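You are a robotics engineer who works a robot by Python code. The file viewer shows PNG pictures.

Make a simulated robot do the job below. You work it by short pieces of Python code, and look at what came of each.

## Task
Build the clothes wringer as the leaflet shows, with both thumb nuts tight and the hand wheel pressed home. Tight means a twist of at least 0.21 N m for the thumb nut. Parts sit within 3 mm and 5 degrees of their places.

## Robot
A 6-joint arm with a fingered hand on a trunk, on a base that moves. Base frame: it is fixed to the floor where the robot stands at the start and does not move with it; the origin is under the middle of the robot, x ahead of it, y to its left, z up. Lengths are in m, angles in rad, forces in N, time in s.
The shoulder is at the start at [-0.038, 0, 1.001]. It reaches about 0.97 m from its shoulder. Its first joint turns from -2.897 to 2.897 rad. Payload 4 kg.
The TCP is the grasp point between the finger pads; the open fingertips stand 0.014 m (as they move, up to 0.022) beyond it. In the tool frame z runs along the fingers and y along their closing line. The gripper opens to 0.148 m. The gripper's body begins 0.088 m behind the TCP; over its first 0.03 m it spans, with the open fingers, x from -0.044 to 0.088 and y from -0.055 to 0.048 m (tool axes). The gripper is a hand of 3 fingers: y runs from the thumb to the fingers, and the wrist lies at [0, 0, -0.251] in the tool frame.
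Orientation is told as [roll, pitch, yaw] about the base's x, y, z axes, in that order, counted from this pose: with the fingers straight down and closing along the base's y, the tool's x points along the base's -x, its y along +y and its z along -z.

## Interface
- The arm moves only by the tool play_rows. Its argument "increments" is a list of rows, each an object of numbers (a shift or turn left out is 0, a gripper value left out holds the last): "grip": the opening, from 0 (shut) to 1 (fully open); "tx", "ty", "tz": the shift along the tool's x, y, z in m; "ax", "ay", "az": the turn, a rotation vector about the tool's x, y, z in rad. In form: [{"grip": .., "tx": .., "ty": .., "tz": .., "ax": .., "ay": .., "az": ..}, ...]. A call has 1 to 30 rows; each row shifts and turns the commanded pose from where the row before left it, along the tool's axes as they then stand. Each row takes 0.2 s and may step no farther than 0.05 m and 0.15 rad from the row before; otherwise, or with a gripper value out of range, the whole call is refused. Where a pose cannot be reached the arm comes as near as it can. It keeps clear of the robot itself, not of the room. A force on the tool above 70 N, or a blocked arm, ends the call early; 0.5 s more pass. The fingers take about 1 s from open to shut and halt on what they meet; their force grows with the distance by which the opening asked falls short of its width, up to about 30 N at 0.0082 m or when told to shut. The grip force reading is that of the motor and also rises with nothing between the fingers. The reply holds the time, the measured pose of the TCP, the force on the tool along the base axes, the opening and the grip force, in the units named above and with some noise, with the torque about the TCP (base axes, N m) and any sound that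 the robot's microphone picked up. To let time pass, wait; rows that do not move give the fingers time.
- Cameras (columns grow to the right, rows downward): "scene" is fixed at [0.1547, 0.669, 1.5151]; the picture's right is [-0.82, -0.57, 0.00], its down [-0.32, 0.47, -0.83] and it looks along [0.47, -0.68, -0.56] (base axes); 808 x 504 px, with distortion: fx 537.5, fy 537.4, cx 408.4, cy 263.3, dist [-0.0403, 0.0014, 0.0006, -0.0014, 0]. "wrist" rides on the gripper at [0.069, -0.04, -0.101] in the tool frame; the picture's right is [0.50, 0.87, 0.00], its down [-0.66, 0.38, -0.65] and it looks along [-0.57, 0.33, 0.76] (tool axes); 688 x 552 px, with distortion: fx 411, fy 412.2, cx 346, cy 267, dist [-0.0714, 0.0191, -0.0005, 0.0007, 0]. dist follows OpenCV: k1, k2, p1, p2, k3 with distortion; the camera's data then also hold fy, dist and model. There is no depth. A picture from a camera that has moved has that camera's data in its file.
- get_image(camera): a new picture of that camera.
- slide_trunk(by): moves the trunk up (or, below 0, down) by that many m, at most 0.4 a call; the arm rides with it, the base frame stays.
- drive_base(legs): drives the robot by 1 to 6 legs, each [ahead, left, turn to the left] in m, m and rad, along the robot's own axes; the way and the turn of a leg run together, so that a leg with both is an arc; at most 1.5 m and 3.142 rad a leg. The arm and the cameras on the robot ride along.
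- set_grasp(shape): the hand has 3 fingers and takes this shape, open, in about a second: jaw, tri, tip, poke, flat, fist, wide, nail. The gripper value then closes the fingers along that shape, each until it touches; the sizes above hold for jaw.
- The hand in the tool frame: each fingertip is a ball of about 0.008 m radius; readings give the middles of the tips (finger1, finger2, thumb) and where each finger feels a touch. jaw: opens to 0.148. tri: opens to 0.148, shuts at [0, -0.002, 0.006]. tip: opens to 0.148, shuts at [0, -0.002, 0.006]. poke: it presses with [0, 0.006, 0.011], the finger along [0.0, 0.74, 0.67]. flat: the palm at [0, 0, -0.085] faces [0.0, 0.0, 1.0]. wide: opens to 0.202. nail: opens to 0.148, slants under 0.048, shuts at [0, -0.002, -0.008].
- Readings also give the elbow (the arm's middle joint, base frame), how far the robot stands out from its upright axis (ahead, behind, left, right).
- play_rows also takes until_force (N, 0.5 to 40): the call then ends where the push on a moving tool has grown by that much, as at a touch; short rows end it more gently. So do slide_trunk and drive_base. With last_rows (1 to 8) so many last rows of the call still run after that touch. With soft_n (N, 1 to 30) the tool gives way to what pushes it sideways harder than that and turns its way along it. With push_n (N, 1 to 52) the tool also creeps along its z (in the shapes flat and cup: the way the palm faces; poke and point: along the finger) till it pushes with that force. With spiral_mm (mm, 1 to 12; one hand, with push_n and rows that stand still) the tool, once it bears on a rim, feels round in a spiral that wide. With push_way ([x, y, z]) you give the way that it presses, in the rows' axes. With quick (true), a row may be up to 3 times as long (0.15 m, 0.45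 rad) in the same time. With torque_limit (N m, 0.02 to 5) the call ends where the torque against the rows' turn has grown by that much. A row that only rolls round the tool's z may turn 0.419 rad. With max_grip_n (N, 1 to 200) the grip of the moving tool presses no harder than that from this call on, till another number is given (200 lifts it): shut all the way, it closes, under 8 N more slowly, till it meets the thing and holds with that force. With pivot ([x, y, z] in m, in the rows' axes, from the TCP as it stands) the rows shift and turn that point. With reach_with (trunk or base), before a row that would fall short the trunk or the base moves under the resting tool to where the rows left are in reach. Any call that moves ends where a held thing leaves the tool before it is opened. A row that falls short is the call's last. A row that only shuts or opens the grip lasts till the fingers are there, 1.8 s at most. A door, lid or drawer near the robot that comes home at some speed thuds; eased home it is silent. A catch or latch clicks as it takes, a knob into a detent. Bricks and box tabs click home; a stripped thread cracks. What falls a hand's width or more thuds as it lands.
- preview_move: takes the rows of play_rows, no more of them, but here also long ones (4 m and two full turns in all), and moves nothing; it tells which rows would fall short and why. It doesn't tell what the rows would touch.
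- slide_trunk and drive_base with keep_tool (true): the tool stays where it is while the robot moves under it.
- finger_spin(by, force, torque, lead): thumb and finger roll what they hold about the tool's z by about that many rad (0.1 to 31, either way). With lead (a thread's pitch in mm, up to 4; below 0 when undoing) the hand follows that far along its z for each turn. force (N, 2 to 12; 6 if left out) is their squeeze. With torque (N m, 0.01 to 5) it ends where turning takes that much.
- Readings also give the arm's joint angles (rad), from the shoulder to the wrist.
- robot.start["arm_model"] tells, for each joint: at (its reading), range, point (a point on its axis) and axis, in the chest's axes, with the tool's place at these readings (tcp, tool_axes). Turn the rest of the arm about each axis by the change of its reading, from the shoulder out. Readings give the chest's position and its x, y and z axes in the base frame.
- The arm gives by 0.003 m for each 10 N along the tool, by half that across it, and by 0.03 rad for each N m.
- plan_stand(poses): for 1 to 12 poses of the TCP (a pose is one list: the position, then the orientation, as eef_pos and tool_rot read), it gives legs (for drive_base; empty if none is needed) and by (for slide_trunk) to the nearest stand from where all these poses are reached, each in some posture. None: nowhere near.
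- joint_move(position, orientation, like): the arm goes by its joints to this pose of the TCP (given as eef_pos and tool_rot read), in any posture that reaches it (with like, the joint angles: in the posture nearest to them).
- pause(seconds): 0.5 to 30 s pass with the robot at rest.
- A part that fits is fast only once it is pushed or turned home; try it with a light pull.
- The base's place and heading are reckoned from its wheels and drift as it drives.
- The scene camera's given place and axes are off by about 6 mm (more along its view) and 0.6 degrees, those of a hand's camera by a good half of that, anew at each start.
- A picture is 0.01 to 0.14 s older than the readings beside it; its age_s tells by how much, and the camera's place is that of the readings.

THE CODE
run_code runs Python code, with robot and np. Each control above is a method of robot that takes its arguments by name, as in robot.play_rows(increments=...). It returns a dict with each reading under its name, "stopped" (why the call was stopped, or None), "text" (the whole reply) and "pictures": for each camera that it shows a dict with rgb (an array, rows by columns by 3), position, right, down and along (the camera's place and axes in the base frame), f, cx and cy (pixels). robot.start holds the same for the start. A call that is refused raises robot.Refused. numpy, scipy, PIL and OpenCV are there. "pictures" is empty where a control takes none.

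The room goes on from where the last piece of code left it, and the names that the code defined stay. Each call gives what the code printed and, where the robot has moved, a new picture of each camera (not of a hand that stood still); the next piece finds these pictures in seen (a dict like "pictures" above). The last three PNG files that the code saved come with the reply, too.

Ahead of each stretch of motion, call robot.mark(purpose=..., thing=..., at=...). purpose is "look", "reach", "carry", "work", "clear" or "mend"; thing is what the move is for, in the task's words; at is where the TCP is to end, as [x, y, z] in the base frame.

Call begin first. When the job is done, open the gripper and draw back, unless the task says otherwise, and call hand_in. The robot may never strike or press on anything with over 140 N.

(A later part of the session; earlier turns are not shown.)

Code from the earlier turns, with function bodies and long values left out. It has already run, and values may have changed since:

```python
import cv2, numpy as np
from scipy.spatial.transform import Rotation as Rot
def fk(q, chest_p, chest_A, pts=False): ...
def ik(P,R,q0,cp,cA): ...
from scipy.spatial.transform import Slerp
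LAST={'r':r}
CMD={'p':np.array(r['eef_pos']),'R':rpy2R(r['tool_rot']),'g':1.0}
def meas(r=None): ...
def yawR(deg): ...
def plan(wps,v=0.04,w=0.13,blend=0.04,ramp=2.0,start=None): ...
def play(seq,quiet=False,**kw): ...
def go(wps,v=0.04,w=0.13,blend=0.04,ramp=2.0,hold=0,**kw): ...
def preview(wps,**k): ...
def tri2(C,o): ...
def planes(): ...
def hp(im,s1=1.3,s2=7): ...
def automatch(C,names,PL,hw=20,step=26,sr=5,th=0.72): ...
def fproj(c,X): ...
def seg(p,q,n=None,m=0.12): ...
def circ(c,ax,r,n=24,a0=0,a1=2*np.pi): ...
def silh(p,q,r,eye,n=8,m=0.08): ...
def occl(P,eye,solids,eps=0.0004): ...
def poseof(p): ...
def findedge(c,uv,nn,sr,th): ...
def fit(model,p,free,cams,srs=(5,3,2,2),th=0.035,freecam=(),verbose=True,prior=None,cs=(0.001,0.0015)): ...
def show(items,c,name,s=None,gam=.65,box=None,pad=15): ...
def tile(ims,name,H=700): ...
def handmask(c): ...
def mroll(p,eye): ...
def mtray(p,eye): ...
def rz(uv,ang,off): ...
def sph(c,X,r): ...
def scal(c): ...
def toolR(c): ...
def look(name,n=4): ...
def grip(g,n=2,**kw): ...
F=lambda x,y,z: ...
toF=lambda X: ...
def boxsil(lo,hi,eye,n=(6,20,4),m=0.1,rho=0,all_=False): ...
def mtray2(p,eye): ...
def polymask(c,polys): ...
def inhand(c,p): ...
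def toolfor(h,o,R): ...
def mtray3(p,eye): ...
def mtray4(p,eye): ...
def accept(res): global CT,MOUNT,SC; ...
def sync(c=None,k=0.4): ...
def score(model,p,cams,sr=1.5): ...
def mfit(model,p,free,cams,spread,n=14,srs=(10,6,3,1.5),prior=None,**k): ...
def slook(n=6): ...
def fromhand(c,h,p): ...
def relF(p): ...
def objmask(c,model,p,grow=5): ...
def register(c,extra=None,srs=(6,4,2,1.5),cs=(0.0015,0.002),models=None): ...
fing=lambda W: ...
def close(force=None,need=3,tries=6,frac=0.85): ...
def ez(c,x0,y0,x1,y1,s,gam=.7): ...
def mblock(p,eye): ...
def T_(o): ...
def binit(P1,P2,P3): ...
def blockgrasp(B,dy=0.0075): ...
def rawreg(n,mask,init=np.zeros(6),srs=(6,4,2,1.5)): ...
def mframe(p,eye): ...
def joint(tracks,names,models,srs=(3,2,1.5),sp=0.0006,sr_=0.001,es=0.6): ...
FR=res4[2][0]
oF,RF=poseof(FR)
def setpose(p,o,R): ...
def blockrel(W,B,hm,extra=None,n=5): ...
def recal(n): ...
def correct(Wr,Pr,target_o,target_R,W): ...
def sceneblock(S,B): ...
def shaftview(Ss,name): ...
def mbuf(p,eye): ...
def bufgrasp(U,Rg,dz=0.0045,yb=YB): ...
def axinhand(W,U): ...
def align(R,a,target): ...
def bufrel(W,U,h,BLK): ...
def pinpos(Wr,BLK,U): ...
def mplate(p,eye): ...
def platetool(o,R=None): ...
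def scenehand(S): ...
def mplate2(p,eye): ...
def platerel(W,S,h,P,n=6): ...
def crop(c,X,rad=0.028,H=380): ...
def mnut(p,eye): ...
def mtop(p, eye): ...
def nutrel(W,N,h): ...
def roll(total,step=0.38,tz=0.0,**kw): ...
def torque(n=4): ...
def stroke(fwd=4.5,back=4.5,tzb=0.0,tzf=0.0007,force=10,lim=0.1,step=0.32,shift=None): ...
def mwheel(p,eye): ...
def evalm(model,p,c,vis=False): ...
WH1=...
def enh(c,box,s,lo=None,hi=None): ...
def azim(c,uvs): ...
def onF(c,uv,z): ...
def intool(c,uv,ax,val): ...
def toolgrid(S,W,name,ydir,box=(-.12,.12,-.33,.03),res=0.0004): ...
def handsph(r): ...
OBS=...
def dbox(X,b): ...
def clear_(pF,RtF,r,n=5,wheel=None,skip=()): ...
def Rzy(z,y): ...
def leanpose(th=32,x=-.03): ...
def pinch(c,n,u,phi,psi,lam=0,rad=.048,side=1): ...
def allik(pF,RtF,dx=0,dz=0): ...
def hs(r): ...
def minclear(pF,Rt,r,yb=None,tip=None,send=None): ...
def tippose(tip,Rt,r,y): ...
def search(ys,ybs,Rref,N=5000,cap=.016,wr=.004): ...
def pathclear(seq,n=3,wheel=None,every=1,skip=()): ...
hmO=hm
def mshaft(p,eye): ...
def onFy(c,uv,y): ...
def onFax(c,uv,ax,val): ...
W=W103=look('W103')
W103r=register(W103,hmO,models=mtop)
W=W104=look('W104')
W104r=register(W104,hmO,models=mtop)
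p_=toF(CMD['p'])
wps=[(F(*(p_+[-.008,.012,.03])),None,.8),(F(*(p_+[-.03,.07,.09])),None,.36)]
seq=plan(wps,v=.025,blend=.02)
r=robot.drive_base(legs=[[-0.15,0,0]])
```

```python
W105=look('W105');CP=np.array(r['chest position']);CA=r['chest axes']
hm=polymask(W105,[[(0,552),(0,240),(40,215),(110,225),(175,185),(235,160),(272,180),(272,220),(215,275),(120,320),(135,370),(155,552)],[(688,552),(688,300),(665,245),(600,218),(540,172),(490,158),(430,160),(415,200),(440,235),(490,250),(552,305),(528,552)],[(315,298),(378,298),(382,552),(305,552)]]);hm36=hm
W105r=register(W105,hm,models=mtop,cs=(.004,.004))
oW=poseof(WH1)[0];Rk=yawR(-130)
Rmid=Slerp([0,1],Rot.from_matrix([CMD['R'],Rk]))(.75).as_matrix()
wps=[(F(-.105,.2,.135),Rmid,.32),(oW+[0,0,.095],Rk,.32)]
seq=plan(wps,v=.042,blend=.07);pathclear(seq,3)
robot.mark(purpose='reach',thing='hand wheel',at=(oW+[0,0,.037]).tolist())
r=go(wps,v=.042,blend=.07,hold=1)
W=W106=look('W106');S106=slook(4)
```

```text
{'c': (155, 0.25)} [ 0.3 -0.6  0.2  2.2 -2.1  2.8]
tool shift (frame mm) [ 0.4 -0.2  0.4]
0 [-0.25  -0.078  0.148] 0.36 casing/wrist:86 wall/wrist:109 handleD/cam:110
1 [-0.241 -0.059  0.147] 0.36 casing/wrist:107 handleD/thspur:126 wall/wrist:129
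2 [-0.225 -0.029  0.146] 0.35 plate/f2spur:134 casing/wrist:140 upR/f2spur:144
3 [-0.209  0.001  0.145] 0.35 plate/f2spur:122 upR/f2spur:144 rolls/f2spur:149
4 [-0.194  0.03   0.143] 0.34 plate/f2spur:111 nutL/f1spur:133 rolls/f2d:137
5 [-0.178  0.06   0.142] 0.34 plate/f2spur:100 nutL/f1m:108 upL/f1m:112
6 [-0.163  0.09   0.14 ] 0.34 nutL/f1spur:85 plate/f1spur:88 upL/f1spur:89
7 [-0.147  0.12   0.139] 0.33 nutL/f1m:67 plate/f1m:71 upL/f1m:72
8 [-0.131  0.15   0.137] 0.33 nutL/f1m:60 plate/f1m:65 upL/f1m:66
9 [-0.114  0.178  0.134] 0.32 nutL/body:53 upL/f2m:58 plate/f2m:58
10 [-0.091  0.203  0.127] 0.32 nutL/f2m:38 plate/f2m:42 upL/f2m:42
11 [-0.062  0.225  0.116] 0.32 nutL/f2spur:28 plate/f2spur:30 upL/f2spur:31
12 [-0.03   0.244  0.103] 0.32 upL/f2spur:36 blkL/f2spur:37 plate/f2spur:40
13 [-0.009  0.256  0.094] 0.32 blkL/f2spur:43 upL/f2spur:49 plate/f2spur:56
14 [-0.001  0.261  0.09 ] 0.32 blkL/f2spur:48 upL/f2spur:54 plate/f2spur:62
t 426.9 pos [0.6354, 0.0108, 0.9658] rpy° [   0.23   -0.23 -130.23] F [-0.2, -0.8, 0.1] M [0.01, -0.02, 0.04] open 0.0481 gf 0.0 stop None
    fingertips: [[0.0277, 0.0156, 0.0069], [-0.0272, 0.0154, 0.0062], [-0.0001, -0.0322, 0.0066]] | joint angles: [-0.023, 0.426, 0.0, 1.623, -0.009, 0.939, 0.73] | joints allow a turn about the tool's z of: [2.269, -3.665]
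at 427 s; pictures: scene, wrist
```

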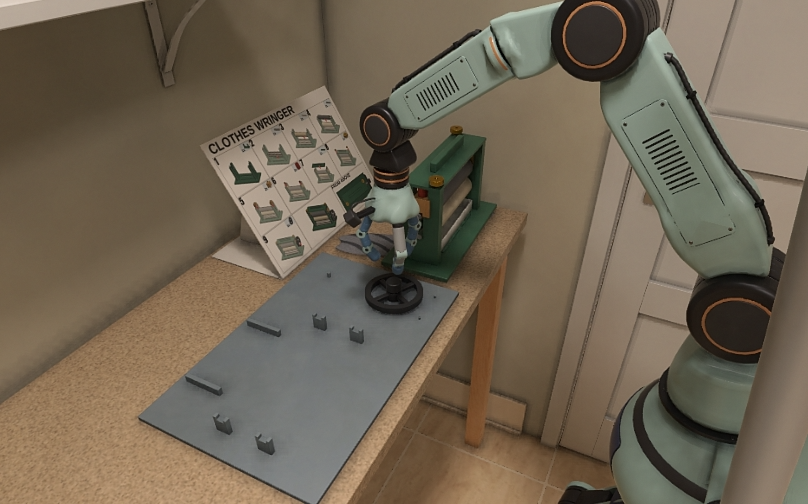

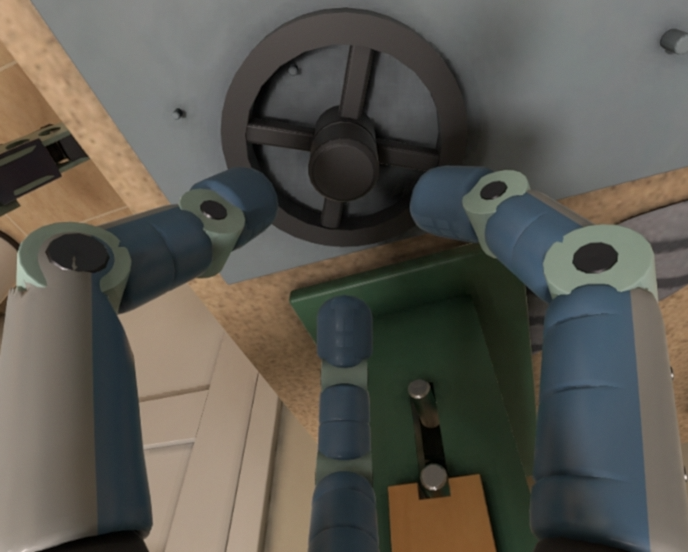

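```python
hm32=polymask(W,[[(0,552),(0,290),(15,245),(50,218),(115,225),(180,200),(200,178),(240,164),(275,180),(280,215),(225,270),(125,315),(138,370),(155,552)],[(688,552),(688,300),(660,250),(600,222),(540,185),(490,162),(425,165),(408,200),(420,238),(480,250),(545,305),(528,552)],[(315,292),(378,292),(382,552),(305,552)]])
W106['mask']=hm32
W106r=register(W106,hm32|objmask(W106,mwheel,WH1,4),models=mtop,cs=(.002,.003))
WH=dict(WH1,s1=.008)
c=dict(W106);c['mask']=hm32
Sx=dict(S106);Sx['mask']=scenehand(S106)
WHa,_=fit(mwheel,WH,['x','y','yaw'],{'w':c},srs=(5,3,2))
WHb,_=fit(mwheel,WH,['x','y','z','yaw','rx','ry'],{'w':c},srs=(5,3,2))
WHc,_=fit(mwheel,WHb,['x','y','z','yaw','rx','ry','Ro','Ri','z2','H','rk','rh','zh','sw','s2'],{'w':c,'s':Sx},srs=(3,2))
a=show([(mwheel,WHa),(mtop,FR)],W106,'a.png',box=(160,0,560,380),s=3.5)
for uv in((232,282),(300,267),(560,193),(680,160)): print('mat edge',onFax(W106,uv,2,-.008).round(4))
for uv in((294,72),(181,116)): print('peg',onFax(W106,uv,2,-.006).round(4))
print(toF(poseof(WHa)[0]),toF(poseof(WHb)[0]))
```

```text
{'c': (71, 0.31)} [-0.2  2.7  2.9  0.5 -1.2 -2. ]
tool shift (frame mm) [0.2 2.8 2.8]
x=0.6352±0.0, y=0.0091±0.0, yaw=160.91°±0.11
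   {'w': (303, 0.59)} 
x=0.6350±0.0, y=0.0087±0.1, z=0.8711±0.1, yaw=160.57°±0.10, rx=0.87°±0.11, ry=-0.18°±0.12
   {'w': (309, 0.4)} 
x=0.6351±0.0, y=0.0087±0.1, z=0.8714±0.2, yaw=160.56°±0.10, rx=0.11°±0.12, ry=-0.19°±0.10, Ro=0.0561±0.1, Ri=0.0449±0.1, z2=0.0177±0.2, H=0.0388±0.2, rk=0.0151±0.1, rh=0.0150±0.1, zh=0.0221±0.4, sw=0.0044±0.0, s2=0.0147±0.2
   {'w': (308, 0.23), 's': (328, 0.23)} 
mat edge [-0.1064  0.1892 -0.008 ]
mat edge [-0.0582  0.1864 -0.008 ]
mat edge [ 0.1001  0.1888 -0.008 ]
mat edge [ 0.1627  0.1891 -0.008 ]
peg [-0.0132  0.2954 -0.006 ]
peg [-0.0737  0.2959 -0.006 ]
[-0.0016  0.2607 -0.005 ] [-0.0019  0.2603 -0.0054]
at 427 s; pictures: a.png
```

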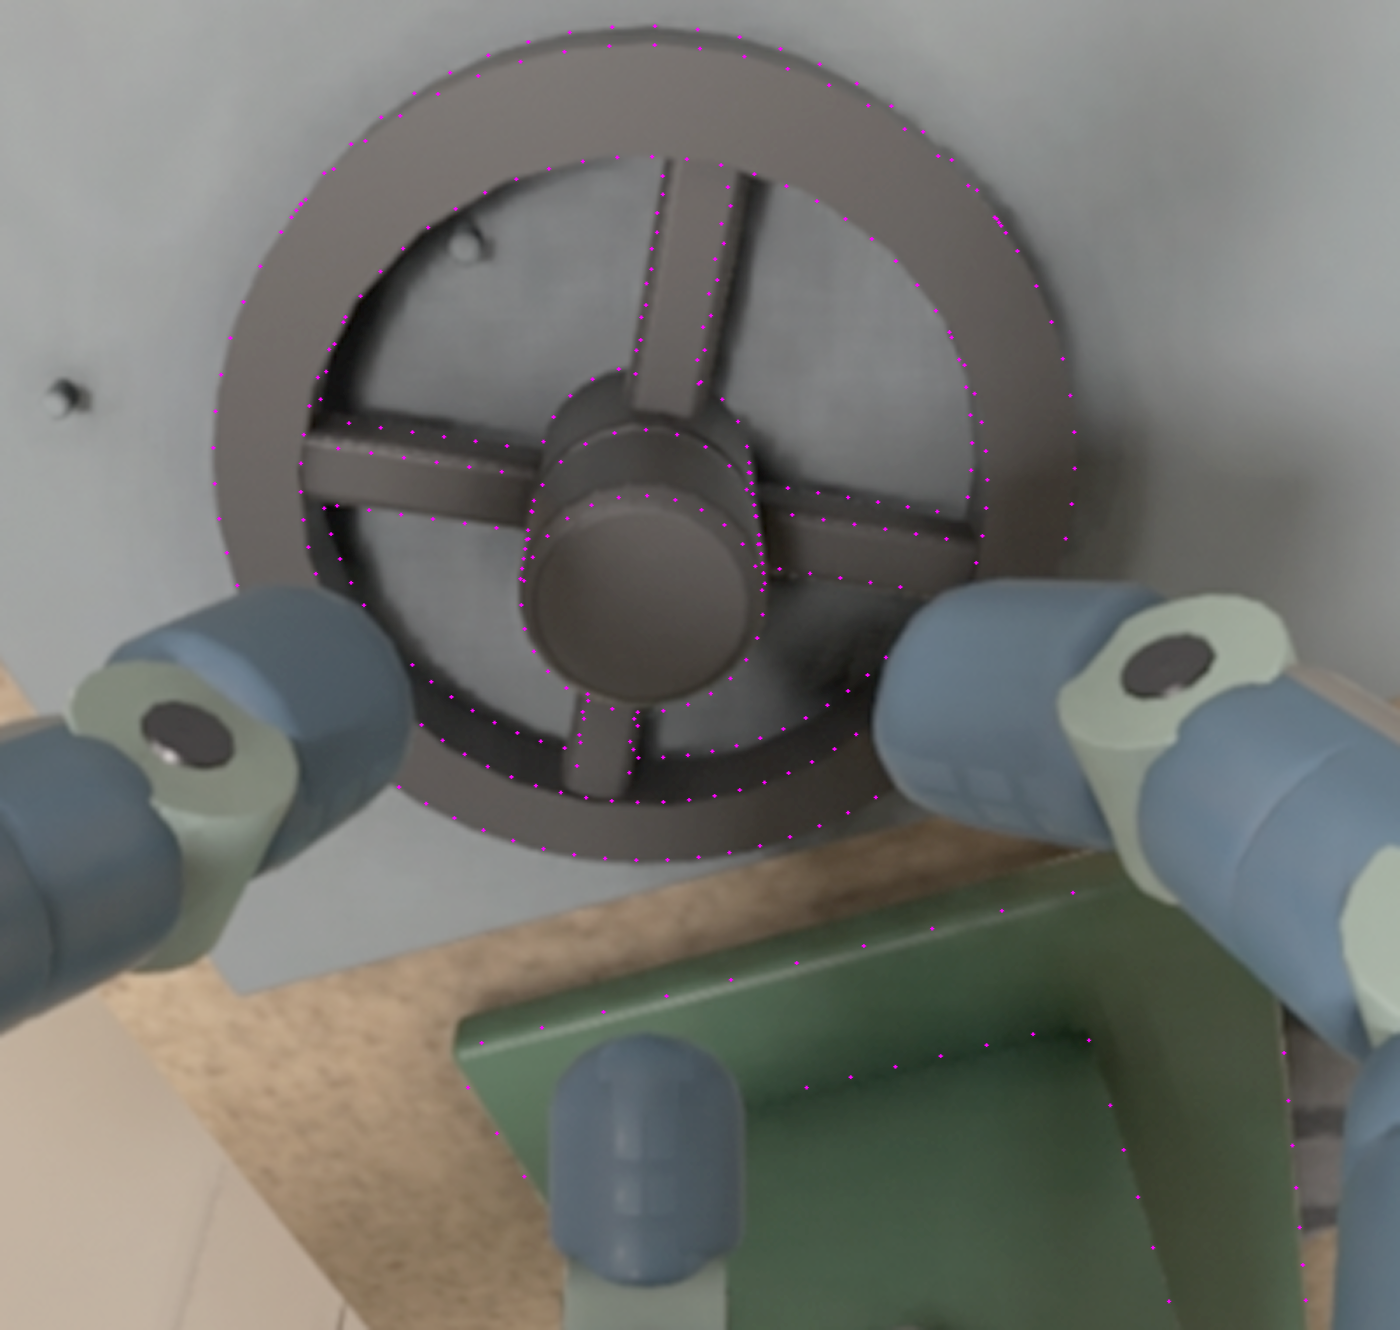

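```python
WH=dict(WHc,s1=.0075,s2=.0155,H=.040);oW=np.array([.6351,.0088,.8715])
dp=oW+[0,0,.0335]-W106['tool'][0]
r=go([(CMD['p']+dp,None,.27)],v=.02,hold=0)
r=close(18,frac=.55)
W107=look('W107')
robot.mark(purpose='carry',thing='hand wheel: stand it against the left upright to take it by the rim',at=F(-.028,.19,.056).tolist())
r=go([(CMD['p']+[0,0,.045],None,None)],v=.012,hold=3)
W=W108=look('W108');S108=slook(4)
```

```text
t 428.4 pos [0.6348, 0.0092, 0.905] rpy° [   0.23   -0.17 -130.18] F [-0.2, -0.3, -0.6] M [0.03, 0.01, 0.02] open 0.0396 gf 0.1 stop None
    fingertips: [[0.0237, 0.0152, 0.0055], [-0.024, 0.0136, 0.0061], [-0.0002, -0.0289, 0.0063]] | joint angles: [-0.021, 0.513, 0.0, 1.67, -0.009, 0.803, 0.728] | joints allow a turn about the tool's z of: [2.269, -3.665]
t 430.0 pos [0.6348, 0.0092, 0.9047] rpy° [   0.23   -0.17 -130.18] F [0.5, -0.8, 0.0] M [0.0, -0.02, 0.01] open 0.0259 gf 18.1 stop None
    mean force: [-0.1, 0.18, 0.34] | fingertips: [[0.017, 0.0102, 0.0049], [-0.018, 0.0101, 0.0047], [-0.0004, -0.019, 0.0044]] | touch: [[0.0135, 0.0075, 0.0051], [-0.0122, 0.0073, 0.0051], [-0.0004, -0.0138, 0.0046]] | joint angles: [-0.021, 0.515, 0.0, 1.67, -0.009, 0.801, 0.728] | joints allow a turn about the tool's z of: [2.269, -3.665]
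t 431.9 pos [0.6337, 0.0106, 0.9503] rpy° [   0.29   -0.17 -130.18] F [0.1, -0.6, -1.0] M [0.0, 0.01, 0.02] open 0.0261 gf 18.1 stop None
    mean force: [-0.14, -0.01, -0.92] | fingertips: [[0.017, 0.0102, 0.0049], [-0.018, 0.0101, 0.0047], [-0.0004, -0.019, 0.0044]] | touch: [[0.0126, 0.0087, 0.005], [-0.0136, 0.0081, 0.005], [0.0001, -0.014, 0.0048]] | joint angles: [-0.021, 0.443, 0.0, 1.644, -0.009, 0.899, 0.726] | joints allow a turn about the tool's z of: [2.269, -3.665]
at 432 s; pictures: scene, wrist
```

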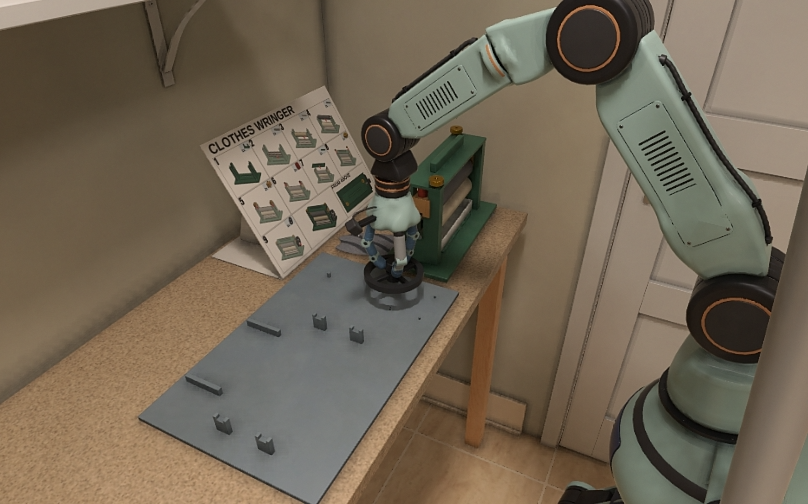

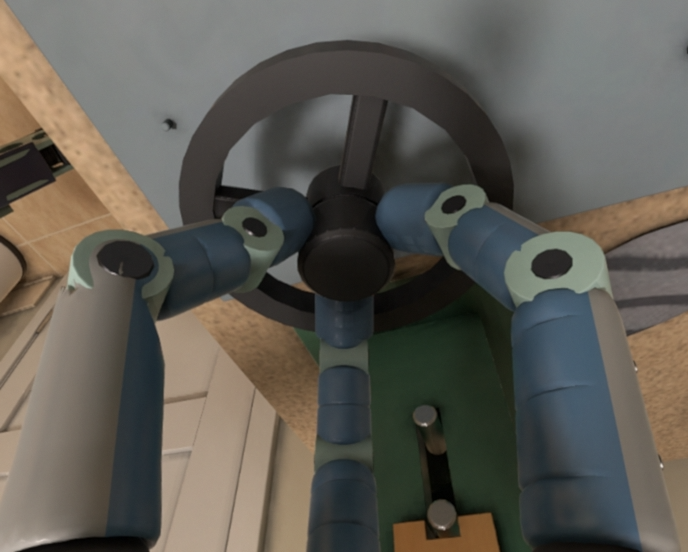

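```python
hmK=polymask(W,[[(0,552),(60,290),(68,250),(100,228),(150,232),(220,215),(250,192),(290,184),(315,200),(315,235),(275,270),(245,295),(160,318),(168,370),(162,552)],[(688,552),(615,295),(610,255),(570,228),(520,215),(470,182),(410,180),(375,205),(380,245),(430,255),(470,285),(510,315),(515,470),(528,552)],[(312,296),(378,296),(380,552),(305,552)]])
c=dict(W108);c['mask']=hmK;Sx=dict(S108);Sx['mask']=scenehand(S108)
tp,tR=W108['tool'];P0=dict(WH,x=tp[0],y=tp[1],z=tp[2]-.0325)
Pk,_=fit(mwheel,P0,['x','y','z','yaw','rx','ry'],{'w':c},srs=(8,5,3,2))
Pk2,_=fit(mwheel,Pk,['x','y','z','yaw','rx','ry'],{'w':c,'s':Sx},srs=(3,2),freecam=('s',),cs=(.002,.001))
hk=inhand(W108,Pk2);print(hk[0].round(4),hk[1].round(3))
a=show([(mwheel,Pk2)],W108,None,box=(160,20,540,350),s=2.5);b=show([(mwheel,Pk2)],S108,None,box=(350,240,440,310),s=10);tile([a,b],'a.png')
cL,nL,uL=leanpose(32,-.028);dL=np.cos(np.radians(60))*uL+np.sin(np.radians(60))*np.array([-1.,0,0])
for k in range(4):
    xk=Rot.from_rotvec(nL*k*np.pi/2).apply(dL);Rw=RF@np.c_[xk,np.cross(nL,xk),nL];ang=Rot.from_matrix(Rw@poseof(Pk2)[1].T).magnitude()
    pt,Rt=toolfor(hk,F(*cL),Rw);print(k,np.degrees(ang).round(),toF(pt).round(3),clear_(toF(pt),RF.T@Rt,.034),toF(pt+Rt@[.069,-.04,-.101]).round(3))
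```

```text
x=0.6343±0.0, y=0.0089±0.0, z=0.9172±0.1, yaw=161.71°±0.11, rx=0.11°±0.09, ry=-0.28°±0.09
   {'w': (196, 0.29)} 
x=0.6343±0.0, y=0.0088±0.0, z=0.9172±0.1, yaw=161.72°±0.11, rx=0.12°±0.08, ry=-0.31°±0.08
   {'w': (193, 0.27), 's': (252, 0.18)} [-2.1  1.4  1.2 -0.   0.  -0.2]
[-0.0004  0.0011  0.0325] [[-0.372 -0.928  0.002]
 [-0.928  0.372  0.007]
 [-0.007  0.001 -1.   ]]
0 80.0 [-0.029  0.19   0.053] mat/f1tip:24 upL/f2tip:25 table/f1tip:32 base/f1tip:33 blkL/f2d:36 [-0.079  0.309  0.054]
1 152.0 [-0.028  0.189  0.055] upL/thtip:20 blkL/thd:27 mat/f2tip:34 base/f2tip:35 table/f2tip:42 [-0.091  0.248  0.151]
2 130.0 [-0.027  0.19   0.054] upL/f1tip:22 mat/f2tip:28 base/f2tip:33 blkL/f1tip:35 table/f2tip:36 [0.023 0.243 0.16 ]
3 66.0 [-0.028  0.191  0.052] mat/thtip:21 table/thtip:29 upL/f2tip:32 base/thtip:32 blkL/f1tip:51 [0.035 0.303 0.063]
at 432 s; pictures: a.png
```

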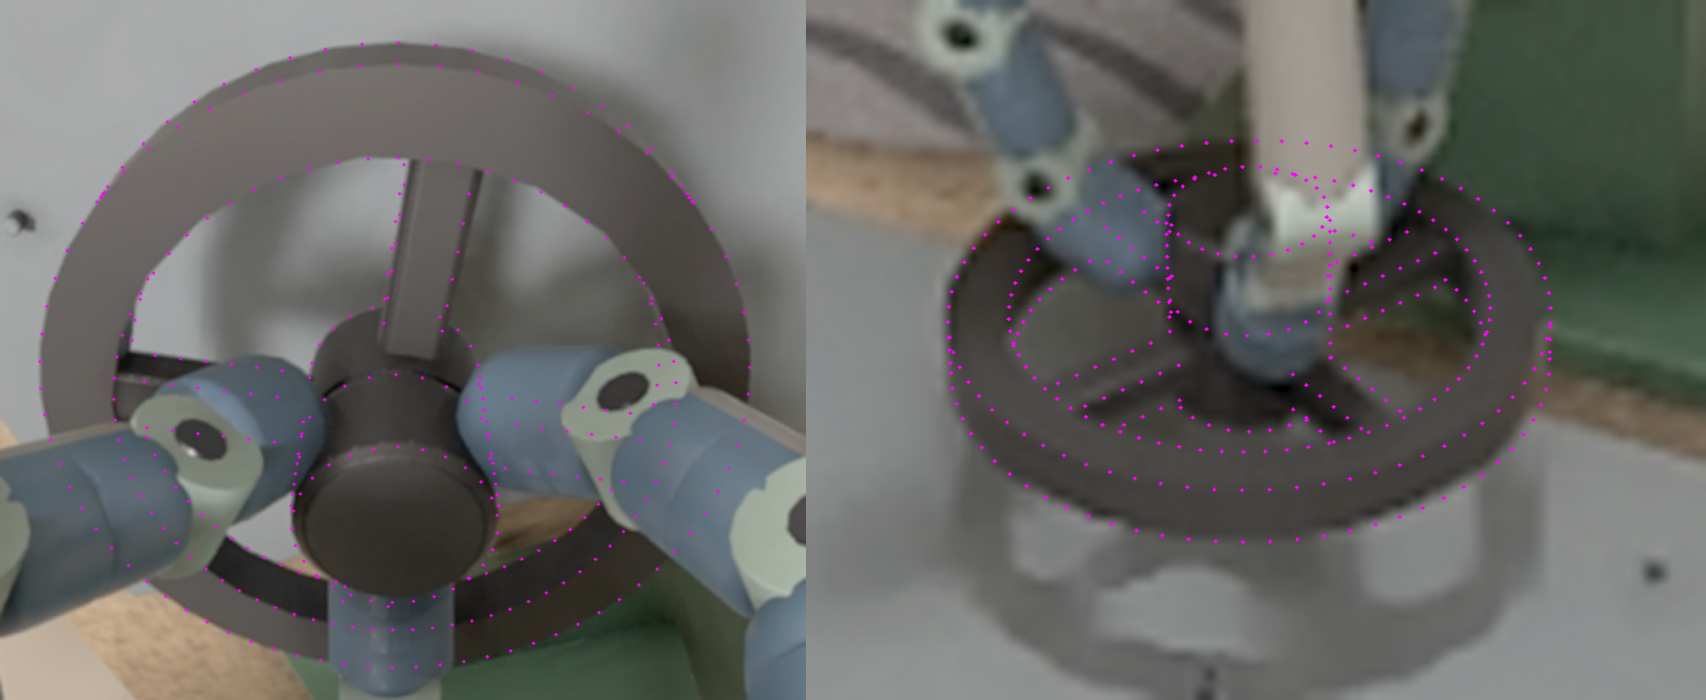

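```python
def rimpts(o,R,z=.006,r=.056):
    a=np.linspace(0,2*np.pi,360,endpoint=False);return o+np.c_[r*np.cos(a),r*np.sin(a),np.full(360,z)]@R.T
cL,nL,uL=leanpose(32,-.027);dL=np.cos(np.radians(60))*uL+np.sin(np.radians(60))*np.array([-1.,0,0])
xk=Rot.from_rotvec(nL*3*np.pi/2).apply(dL);RwL=RF@np.c_[xk,np.cross(nL,xk),nL];oL=F(*cL)
oL[2]+=.8715-rimpts(oL,RwL)[:,2].min();oL-=RF@[0,.0015,0]
pt,Rt=correct(W108,Pk2,oL+RF@[0,.005,0]+[0,0,.006],RwL,W108)
seq=plan([(pt,Rt,None)],v=.02,w=.11)
for p_,R_,g_ in seq:
    P=rimpts(p_+R_@hk[0],R_@hk[1]);print(round((P[:,2].min()-.8715)*1e3),round((min(toF(x)[1] for x in P[::6])-.1365)*1e3),end=' | ')
r=play(seq+[seq[-1]]*2)
W=W109=look('W109');S109=slook(4)
```

```text
51 64 | 47 59 | 41 51 | 35 43 | 30 36 | 25 30 | 21 24 | 17 19 | 14 14 | 11 10 | 8 6 | 7 4 | 7 4 | t 435.0 pos [0.6224, -0.0593, 0.9364] rpy° [  58.61   -6.53 -165.99] F [-0.6, -0.2, -1.3] M [0.05, -0.01, -0.01] open 0.0261 gf 17.1 stop None
    mean force: [-0.03, -0.11, -1.12] | fingertips: [[0.0177, 0.0098, 0.0048], [-0.0173, 0.0101, 0.0048], [-0.0004, -0.019, 0.0044]] | touch: [[0.0125, 0.0082, 0.0051], [-0.0137, 0.0089, 0.0052], [0.0004, -0.0134, 0.0048]] | joint angles: [-0.302, 0.632, 0.0, 1.787, -1.192, 1.22, 2.405] | joints allow a turn about the tool's z of: [0.524, -5.411]
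at 435 s; pictures: scene, wrist
```

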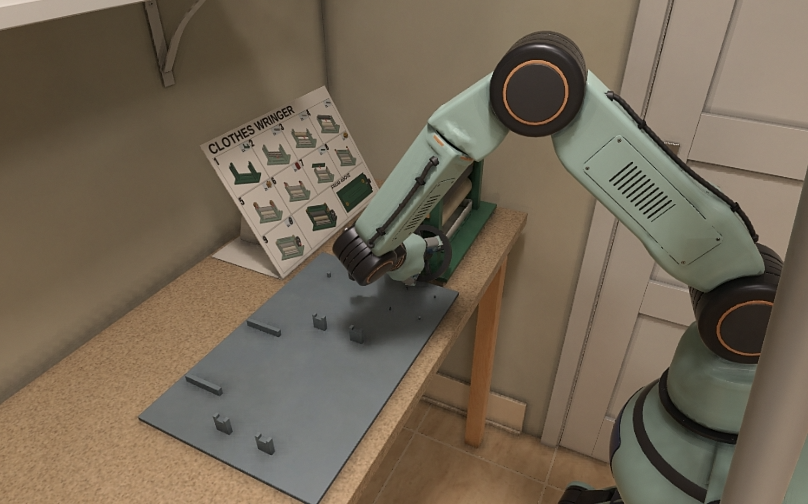

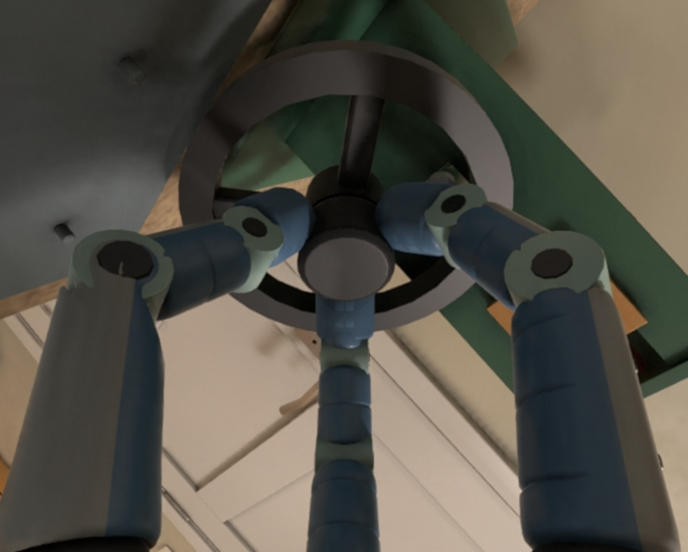

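```python
c=dict(W109);c['mask']=hmK
Pl,_=fit(mwheel,fromhand(W109,hk,Pk2),['x','y','z','yaw','rx','ry'],{'w':c},srs=(4,3,2))
hl=inhand(W109,Pl);print(hl[0].round(4),hl[1].round(3))
W109r=register(W109,hmK|objmask(W109,mwheel,Pl,4),models=mtop,cs=(.002,.003))
for c_0 in(W109,W109r):
    P=rimpts(c_0['tool'][0]+c_0['tool'][1]@hl[0],c_0['tool'][1]@hl[1]);Q=np.array([toF(x) for x in P])
    print('foot gap',round((P[:,2].min()-.8715)*1e3,1),Q[P[:,2].argmin()].round(4),'top',Q[Q[:,1].argmin()].round(4))
a=show([(mwheel,Pl),(mtop,FR)],W109,'a.png',box=(120,0,688,420),s=2.5)
```

```text
x=0.6269±0.0, y=-0.0877±0.1, z=0.9212±0.0, yaw=146.38°±0.14, rx=37.98°±0.13, ry=47.91°±0.09
   {'w': (191, 0.23)} 
[-0.0003  0.0009  0.0325] [[-0.364 -0.931  0.002]
 [-0.931  0.364  0.012]
 [-0.012  0.003 -1.   ]]

   {'c': (70, 0.29)} [-0.  -1.6  1.3 -1.1 -1.   3.2]
tool shift (frame mm) [ 0.1 -1.8  1.4]
foot gap 5.4 [-0.026   0.2012 -0.0002] top [-0.026   0.141   0.0942]
foot gap 6.8 [-0.0259  0.1994  0.0012] top [-0.0258  0.1393  0.0957]
at 435 s; pictures: a.png
```

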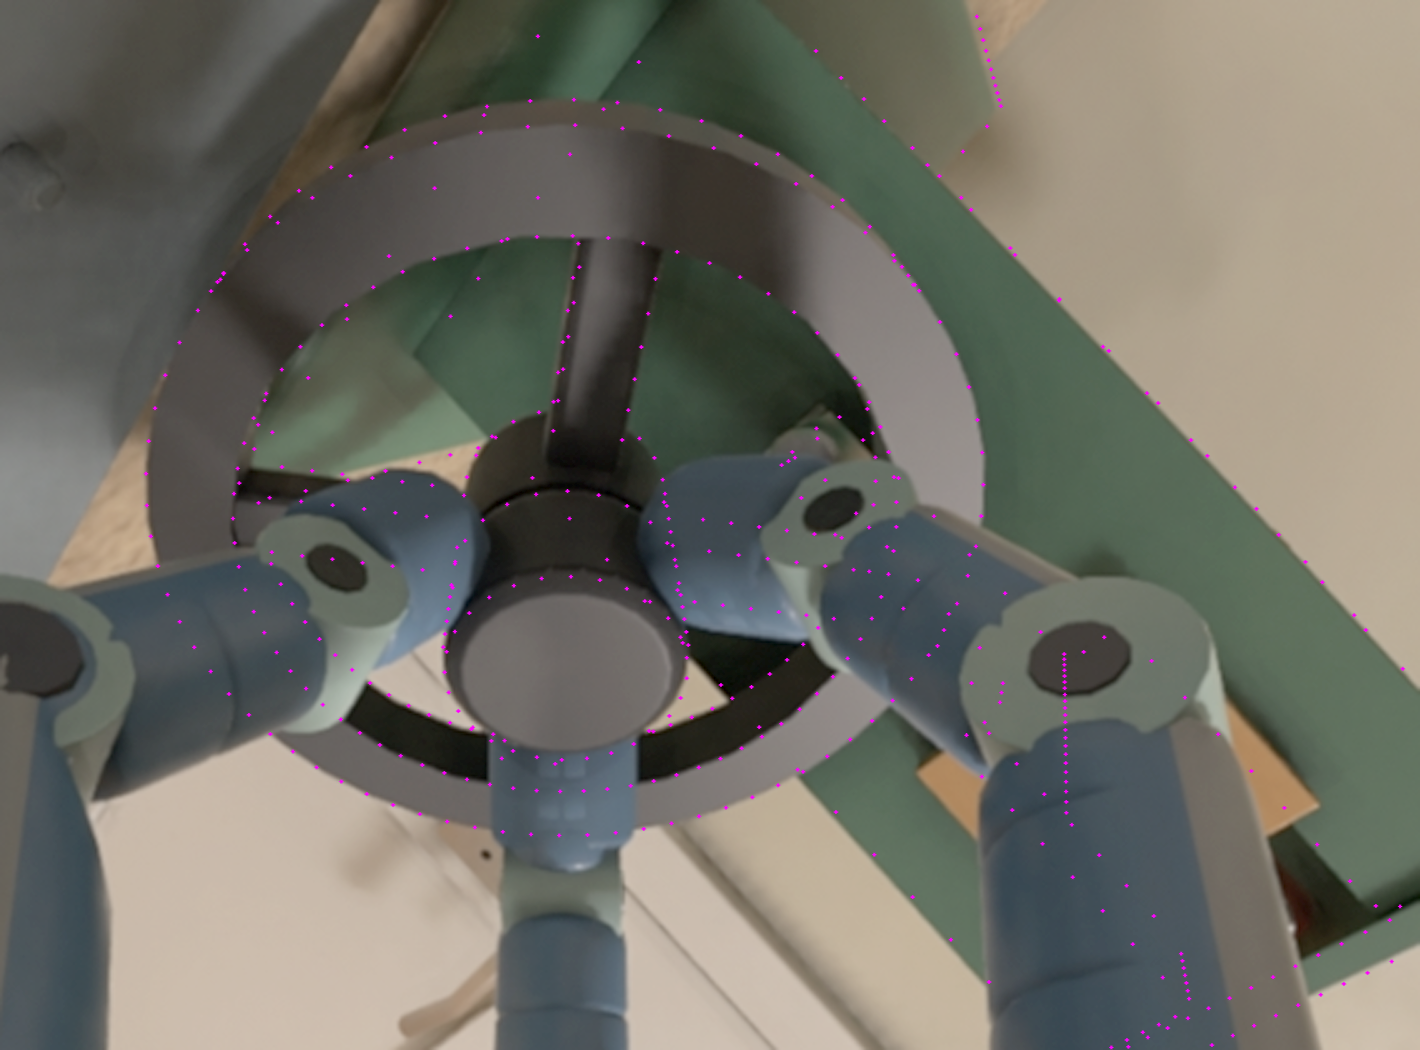

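```python
r=play(plan([(CMD['p']+RF@[0,-.0018,0]+[0,0,-.0035],None,None),(CMD['p']+RF@[0,-.002,0]+[0,0,-.011],None,None)],v=.0012,ramp=0,blend=.001),until_force=1.5)
W110=look('W110')
P=rimpts(W110['tool'][0]+W110['tool'][1]@hl[0],W110['tool'][1]@hl[1]);Q=np.array([toF(x) for x in P])
print('foot gap',round((P[:,2].min()-.8715)*1e3,1),Q[P[:,2].argmin()].round(4),'top',Q[Q[:,1].argmin()].round(4))
if r['stopped']:
    r=grip(.26,4)
    W=W111=look('W111')
```

```text
t 437.5 pos [0.6225, -0.0616, 0.9285] rpy° [  58.61   -6.53 -165.99] F [0.1, 0.4, -0.6] M [0.06, 0.02, 0.01] open 0.026 gf 18.1 stop stopped in row 10: the force on the tool changed by as much as was asked; the commanded pose now lies on the row's line, as far along as the tool got
    fingertips: [[0.0173, 0.0108, 0.0057], [-0.0173, 0.0101, 0.0048], [-0.0004, -0.019, 0.0044]] | touch: [[0.0127, 0.0081, 0.0053], [-0.0132, 0.0096, 0.0053], [0.0004, -0.014, 0.0047]] | joint angles: [-0.298, 0.649, 0.0, 1.787, -1.199, 1.211, 2.417] | joints allow a turn about the tool's z of: [0.524, -5.411] | stopped in row 10: the force on the tool changed by as much as was asked; the commanded pose now lies on the row's line, as far along as the tool got
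foot gap -2.9 [-0.0256  0.1992 -0.0085] top [-0.0258  0.1388  0.0859]
t 439.0 pos [0.6225, -0.0616, 0.9287] rpy° [  58.61   -6.53 -165.99] F [-0.3, 0.6, 0.4] M [-0.01, 0.04, 0.0] open 0.0395 gf 0.1 stop None
    mean force: [0.02, 0.05, -0.42] | fingertips: [[0.024, 0.0146, 0.0061], [-0.0226, 0.0131, 0.0062], [-0.0002, -0.027, 0.0053]] | joint angles: [-0.298, 0.649, 0.0, 1.787, -1.199, 1.211, 2.419] | joints allow a turn about the tool's z of: [0.524, -5.411]
at 439 s; pictures: scene, wrist
```

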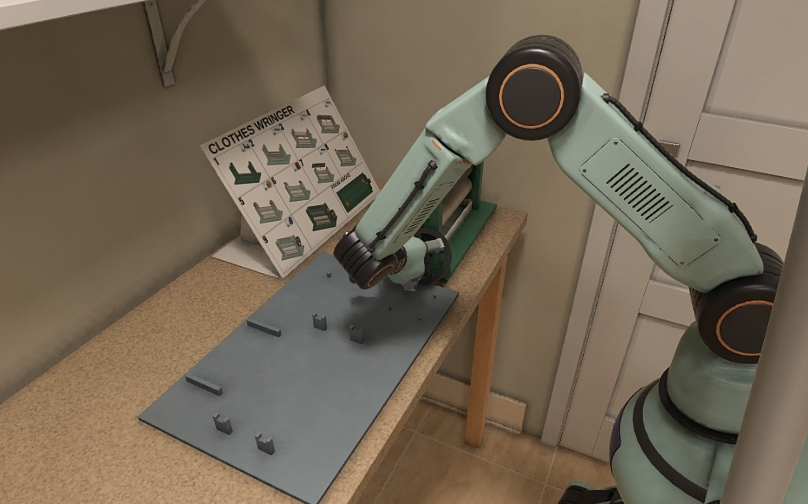

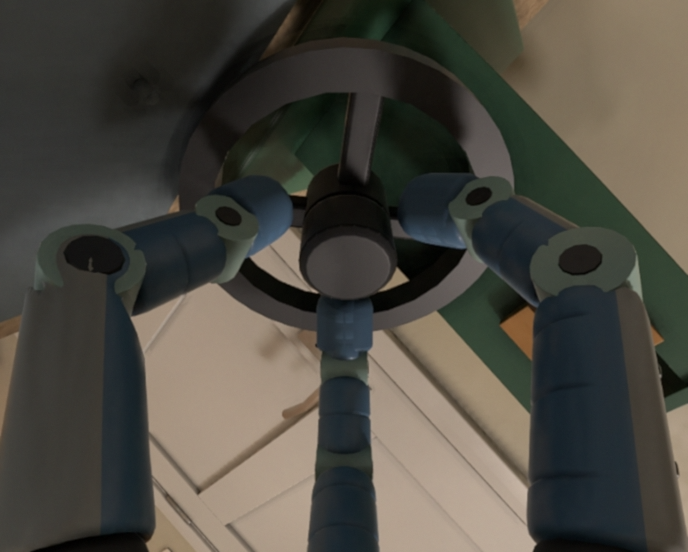

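```python
hm26=polymask(W,[[(0,552),(25,290),(33,250),(70,222),(130,228),(195,205),(225,180),(270,172),(297,190),(297,225),(255,265),(230,288),(138,318),(150,370),(158,552)],[(688,552),(645,300),(640,255),(600,225),(545,212),(500,175),(430,168),(395,190),(398,235),(445,252),(490,280),(530,310),(528,552)],[(312,296),(378,296),(380,552),(305,552)]])
c=dict(W111);c['mask']=hm26
PL,_=fit(mwheel,fromhand(W111,hl,Pl),['x','y','z','yaw','rx','ry'],{'w':c},srs=(5,3,2))
oL,RL=poseof(PL);P=rimpts(oL,RL);Q=np.array([toF(x) for x in P]);print('foot',Q[P[:,2].argmin()].round(4),P[:,2].min(),'top',Q[Q[:,1].argmin()].round(4),'n',(RF.T@RL[:,2]).round(3))
cW,RWf=toF(oL),RF.T@RL;nW=RWf[:,2]
sp=max([RWf[:,0],RWf[:,1],-RWf[:,0],-RWf[:,1]],key=lambda v:v@dL);print('spoke',sp.round(3),dL.round(3))
def pinch2(c,n,e,lam,rad):
    la=np.radians(lam);d=np.cos(la)*e-np.sin(la)*n;R=Rzy(-d,-n);return c+.012*n+rad*e-R@np.array([0,-.004,.006]),R
for lam in(0,5,8):
    pg,Rg=pinch2(cW,nW,sp,lam,.048);print(lam,clear_(pg,Rg,.026,wheel=(cW,RWf)),allik(pg,Rg),allik(pg-.05*Rg[:,2],Rg))
pg,Rg=pinch2(cW,nW,sp,6,.048)
q0=np.array(LAST['r']['joint angles']);pn,Rn=toF(CMD['p']),RF.T@CMD['R']
for b1,b2,up in((.05,.05,0),(.08,.05,0.02),(.08,.06,0.05)):
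    qa,_=ik(F(*(pn-b1*Rn[:,2]+[0,0,up])),RF@Rn,q0,CP,CA);qb,e=ik(F(*(pg-b2*Rg[:,2]+[0,0,up])),RF@Rg,[.63,.49,0,2.34,-1.17,-1.14,2.4],CP,CA);print(b1,b2,up,qa.round(2),qb.round(2),e)
    for t in np.linspace(0,1,9):
        p_,R_=fk(qa+(qb-qa)*t,CP,CA);print('   ',toF(p_).round(3),clear_(toF(p_),RF.T@R_,.027,3,wheel=(cW,RWf)))
```

```text
x=0.6281±0.0, y=-0.0898±0.1, z=0.9129±0.0, yaw=147.65°±0.15, rx=39.47°±0.13, ry=46.38°±0.10
   {'w': (230, 0.34)} 
foot [-0.0248  0.1992 -0.0084] 0.8686823813788666 top [-0.0236  0.1385  0.0857] n [0.011 0.84  0.542]
spoke [-0.856 -0.273  0.439] [-0.866 -0.265  0.424]
0 wheel/f1tip:3 upL/f1tip:6 base/f2tip:30 rolls/f1tip:32 table/f2spur:38 [[0.62, 0.49, 0.0, 2.33, 1.96, 1.11, -0.7], [0.62, 0.49, 0.0, 2.33, -1.18, -1.11, 2.44]] [[0.75, 0.42, 0.0, 2.39, 1.83, 1.15, -0.68], [0.75, 0.42, 0.0, 2.39, -1.31, -1.15, 2.47]]
5 wheel/f2tip:3 upL/f1tip:5 base/f2tip:29 rolls/f1tip:31 table/f2spur:34 [[0.65, 0.54, 0.0, 2.28, 1.87, 1.19, -0.67], [0.65, 0.54, 0.0, 2.28, -1.27, -1.19, 2.47]] [[0.78, 0.49, 0.0, 2.33, 1.75, 1.23, -0.66], [0.78, 0.49, 0.0, 2.33, -1.39, -1.23, 2.49]]
8 wheel/f1tip:3 upL/f1tip:4 base/f2tip:29 rolls/f1tip:31 table/f2spur:31 [[0.67, 0.58, 0.0, 2.25, 1.82, 1.24, -0.66], [0.67, 0.58, 0.0, 2.25, -1.32, -1.24, 2.48]] [[0.79, 0.53, 0.0, 2.29, 1.7, 1.28, -0.65], [0.79, 0.53, 0.0, 2.29, -1.44, -1.28, 2.5]]
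0.05 0.05 0 [-0.38  0.62  0.    1.76 -1.13  1.29  2.39] [ 0.78  0.5   0.    2.32 -1.41 -1.24  2.49] 3.736210823899141e-13
    [-0.026  0.235  0.078] wheel/f1tip:29 cradles/cam:49 mat/thspur:51
    [-0.018  0.192  0.025] wheel/thtip:-8 mat/thtip:1 table/thtip:9
    [-0.019  0.163 -0.017] mat/thm:-10 wheel/f1m:-10 table/thm:-10
    [-0.027  0.146 -0.045] wheel/neck:-19 mat/thp:-11 table/thm:-10
    [-0.039  0.139 -0.057] wheel/neck:-33 upL/f1p:-11 mat/thp:-11
    [-0.053  0.139 -0.049] table/f2p:-11 tray/f1p:-11 wheel/body:-11
    [-0.069  0.141 -0.023] table/f2m:-10 base/f1d:-9 tray/f1d:-0
    [-0.088  0.142  0.022] wheel/thtip:-1 table/f2tip:5 tray/f1tip:16
    [-0.113  0.137  0.082] wheel/thtip:38 upL/f1tip:47 table/f2spur:58
0.08 0.05 0.02 [-0.44  0.56  0.    1.74 -1.08  1.35  2.33] [ 0.79  0.44  0.    2.32 -1.43 -1.24  2.54] 7.854094493985764e-12
    [-0.026  0.26   0.114] wheel/thtip:68 cradles/thspur:75 mat/thspur:86
    [-0.01   0.211  0.061] wheel/f2tip:-6 mat/thtip:37 table/thtip:45
    [-0.005  0.175  0.019] wheel/f1d:-10 mat/thtip:-2 table/thtip:6
    [-0.01   0.151 -0.011] wheel/f2p:-11 mat/thd:-10 table/thd:-9
    [-0.021  0.138 -0.025] wheel/neck:-24 upL/body:-12 base/f2m:-10
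    [-0.038  0.134 -0.021] wheel/body:-12 rolls/f1m:-10 tray/f1m:-10
    [-0.059  0.136  0.002] wheel/thm:-10 tray/f1d:-9 table/f2tip:-8
    [-0.083  0.138  0.044] wheel/thtip:-8 upL/f1tip:15 base/f2tip:19
    [-0.113  0.137  0.102] wheel/f2tip:41 upL/f1tip:47 rolls/f1tip:63
0.08 0.06 0.05 [-0.44  0.51  0.    1.73 -1.06  1.39  2.28] [ 0.82  0.35  0.    2.33 -1.5  -1.24  2.64] 4.297424355529089e-10
    [-0.026  0.26   0.144] wheel/thtip:84 blkL/f2tip:98 nutL/f2tip:98
    [-0.004  0.207  0.095] wheel/thtip:18 blkL/f2tip:39 upL/f2tip:45
    [0.005 0.166 0.056] wheel/f2m:-6 upL/f2tip:2 blkL/f2m:21
    [0.002 0.137 0.029] upL/f1m:-10 wheel/thp:-6 blkL/f1p:-5
    [-0.01   0.121  0.016] upL/body:-16 blkL/f1p:-11 wheel/thp:-11
    [-0.03   0.117  0.02 ] rolls/f1p:-11 tray/f1tip:-8 wheel/thp:-6
    [-0.055  0.12   0.041] wheel/thm:-10 rolls/f1tip:2 nutL/cam:3
    [-0.086  0.127  0.08 ] wheel/thtip:11 upL/f1tip:19 rolls/f1tip:34
    [-0.122  0.134  0.136] upL/f1tip:56 plate/f1tip:62 nutL/f1tip:63
at 439 s; pictures: none, as the robot has not moved
```

```python
def jointpath(seq,q0,n=3,wheel=None,held=None):
    q=np.array(q0)
    for i,(p,R,g) in enumerate(seq):
        q2,e=ik(p,R,q,CP,CA);print(i,toF(p).round(3),q2.round(2)[[0,1,3,4,5,6]],'dq',np.abs(q2-q).max().round(2),'!!' if e>1e-3 else '',clear_(toF(p),RF.T@R,.008+.074*g,n,wheel=wheel));q=q2
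pg,Rg=pinch2(cW,nW,sp,6,.048)
Rm0=Slerp([0,1],Rot.from_matrix([Rn,Rg]))(.5).as_matrix();print(Rm0[:,2])
zt=np.array([.3,-.12,-1]);zt/=np.linalg.norm(zt);Rm=align(Rm0,np.array([0,0,1.]),zt)
pm=np.array([-.085,.222,.115])
wps=[(F(*(pn-.035*Rn[:,2])),CMD['R'],.26),(F(*pm),RF@Rm,.26),(F(*(pg-.04*Rg[:,2])),RF@Rg,.26)]
seq=plan(wps,v=.02,w=.12,blend=.02);jointpath(seq,q0,wheel=(cW,RWf))
preview(wps,v=.02,w=.12,blend=.02)
```

```text
[ 0.4776 -0.2318 -0.8474]
0 [-0.026  0.197  0.054] [-0.31  0.65  1.78 -1.19  1.22  2.42] dq 0.01  wheel/f1tip:2 mat/thspur:27 table/thspur:35
1 [-0.026  0.207  0.061] [-0.33  0.64  1.78 -1.17  1.24  2.41] dq 0.02  wheel/f1tip:3 mat/thspur:33 table/thspur:41
2 [-0.028  0.219  0.07 ] [-0.35  0.62  1.79 -1.15  1.24  2.4 ] dq 0.03  wheel/f1tip:13 mat/thspur:43 table/thspur:51
3 [-0.034  0.222  0.076] [-0.33  0.53  1.84 -1.1   1.14  2.39] dq 0.1  wheel/f1tip:16 mat/thtip:51 table/thtip:59
4 [-0.041  0.222  0.081] [-0.3   0.45  1.9  -1.05  1.03  2.37] dq 0.11  wheel/f1tip:18 mat/thtip:58 blkL/f1tip:62
5 [-0.048  0.222  0.087] [-0.26  0.37  1.95 -0.99  0.92  2.33] dq 0.11  wheel/f1tip:21 blkL/f1tip:60 upL/f1tip:64
6 [-0.055  0.222  0.092] [-0.22  0.3   2.   -0.92  0.81  2.27] dq 0.11  wheel/f1tip:25 blkL/f1tip:59 upL/f1tip:63
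7 [-0.062  0.222  0.098] [-0.16  0.23  2.05 -0.82  0.7   2.19] dq 0.11  wheel/f1tip:30 blkL/f1tip:59 upL/f1tip:62
8 [-0.069  0.222  0.103] [-0.1   0.17  2.09 -0.67  0.6   2.05] dq 0.14  wheel/f1tip:36 blkL/f1spur:60 nutL/f1spur:61
9 [-0.076  0.222  0.108] [-0.03  0.12  2.12 -0.47  0.51  1.85] dq 0.21  wheel/f1tip:43 nutL/f1spur:53 plate/f1spur:55
10 [-0.083  0.221  0.112] [ 0.05  0.08  2.15 -0.18  0.44  1.56] dq 0.29  nutL/f1spur:44 plate/f1spur:47 wheel/f1tip:48
11 [-0.087  0.214  0.112] [0.14 0.06 2.21 0.18 0.36 1.2 ] dq 0.36  nutL/f1spur:34 plate/f1spur:38 upL/f1spur:40
12 [-0.089  0.205  0.107] [0.23 0.06 2.26 0.7  0.32 0.65] dq 0.54  nutL/f1spur:26 plate/f1spur:29 upL/f1spur:31
13 [-0.091  0.196  0.103] [0.33 0.08 2.3  1.19 0.38 0.14] dq 0.51  nutL/f1spur:26 upL/f1spur:28 plate/f1spur:28
14 [-0.094  0.187  0.099] [ 0.42  0.12  2.33  1.47  0.51 -0.18] dq 0.32  wheel/f1tip:21 upL/f1spur:32 nutL/f1spur:34
15 [-0.096  0.177  0.095] [ 0.51  0.18  2.35  1.62  0.66 -0.37] dq 0.19  wheel/f1tip:16 upL/f1tip:33 plate/f1spur:44
16 [-0.098  0.168  0.09 ] [ 0.59  0.25  2.36  1.7   0.81 -0.48] dq 0.15  wheel/f1tip:16 upL/f1tip:32 blkL/f1tip:50
17 [-0.1    0.159  0.086] [ 0.66  0.33  2.35  1.74  0.97 -0.56] dq 0.15  wheel/f1tip:19 upL/f1tip:33 blkL/f1tip:54
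18 [-0.103  0.149  0.082] [ 0.71  0.42  2.33  1.75  1.11 -0.62] dq 0.15  wheel/f1tip:23 upL/f1tip:36 rolls/f1tip:55
19 [-0.104  0.144  0.079] [ 0.74  0.48  2.32  1.76  1.2  -0.65] dq 0.09  wheel/f1tip:27 upL/f1tip:37 table/f2spur:54
20 [-0.105  0.141  0.078] [ 0.76  0.51  2.31  1.76  1.24 -0.66] dq 0.04  wheel/thtip:29 upL/f1tip:38 table/f2spur:51
every row is in reach
fingertips at the last pose, as now bent (base frame): [[0.575, -0.142, 0.964], [0.547, -0.124, 0.931], [0.552, -0.102, 0.971]]
at 439 s; pictures: scene, wrist
```

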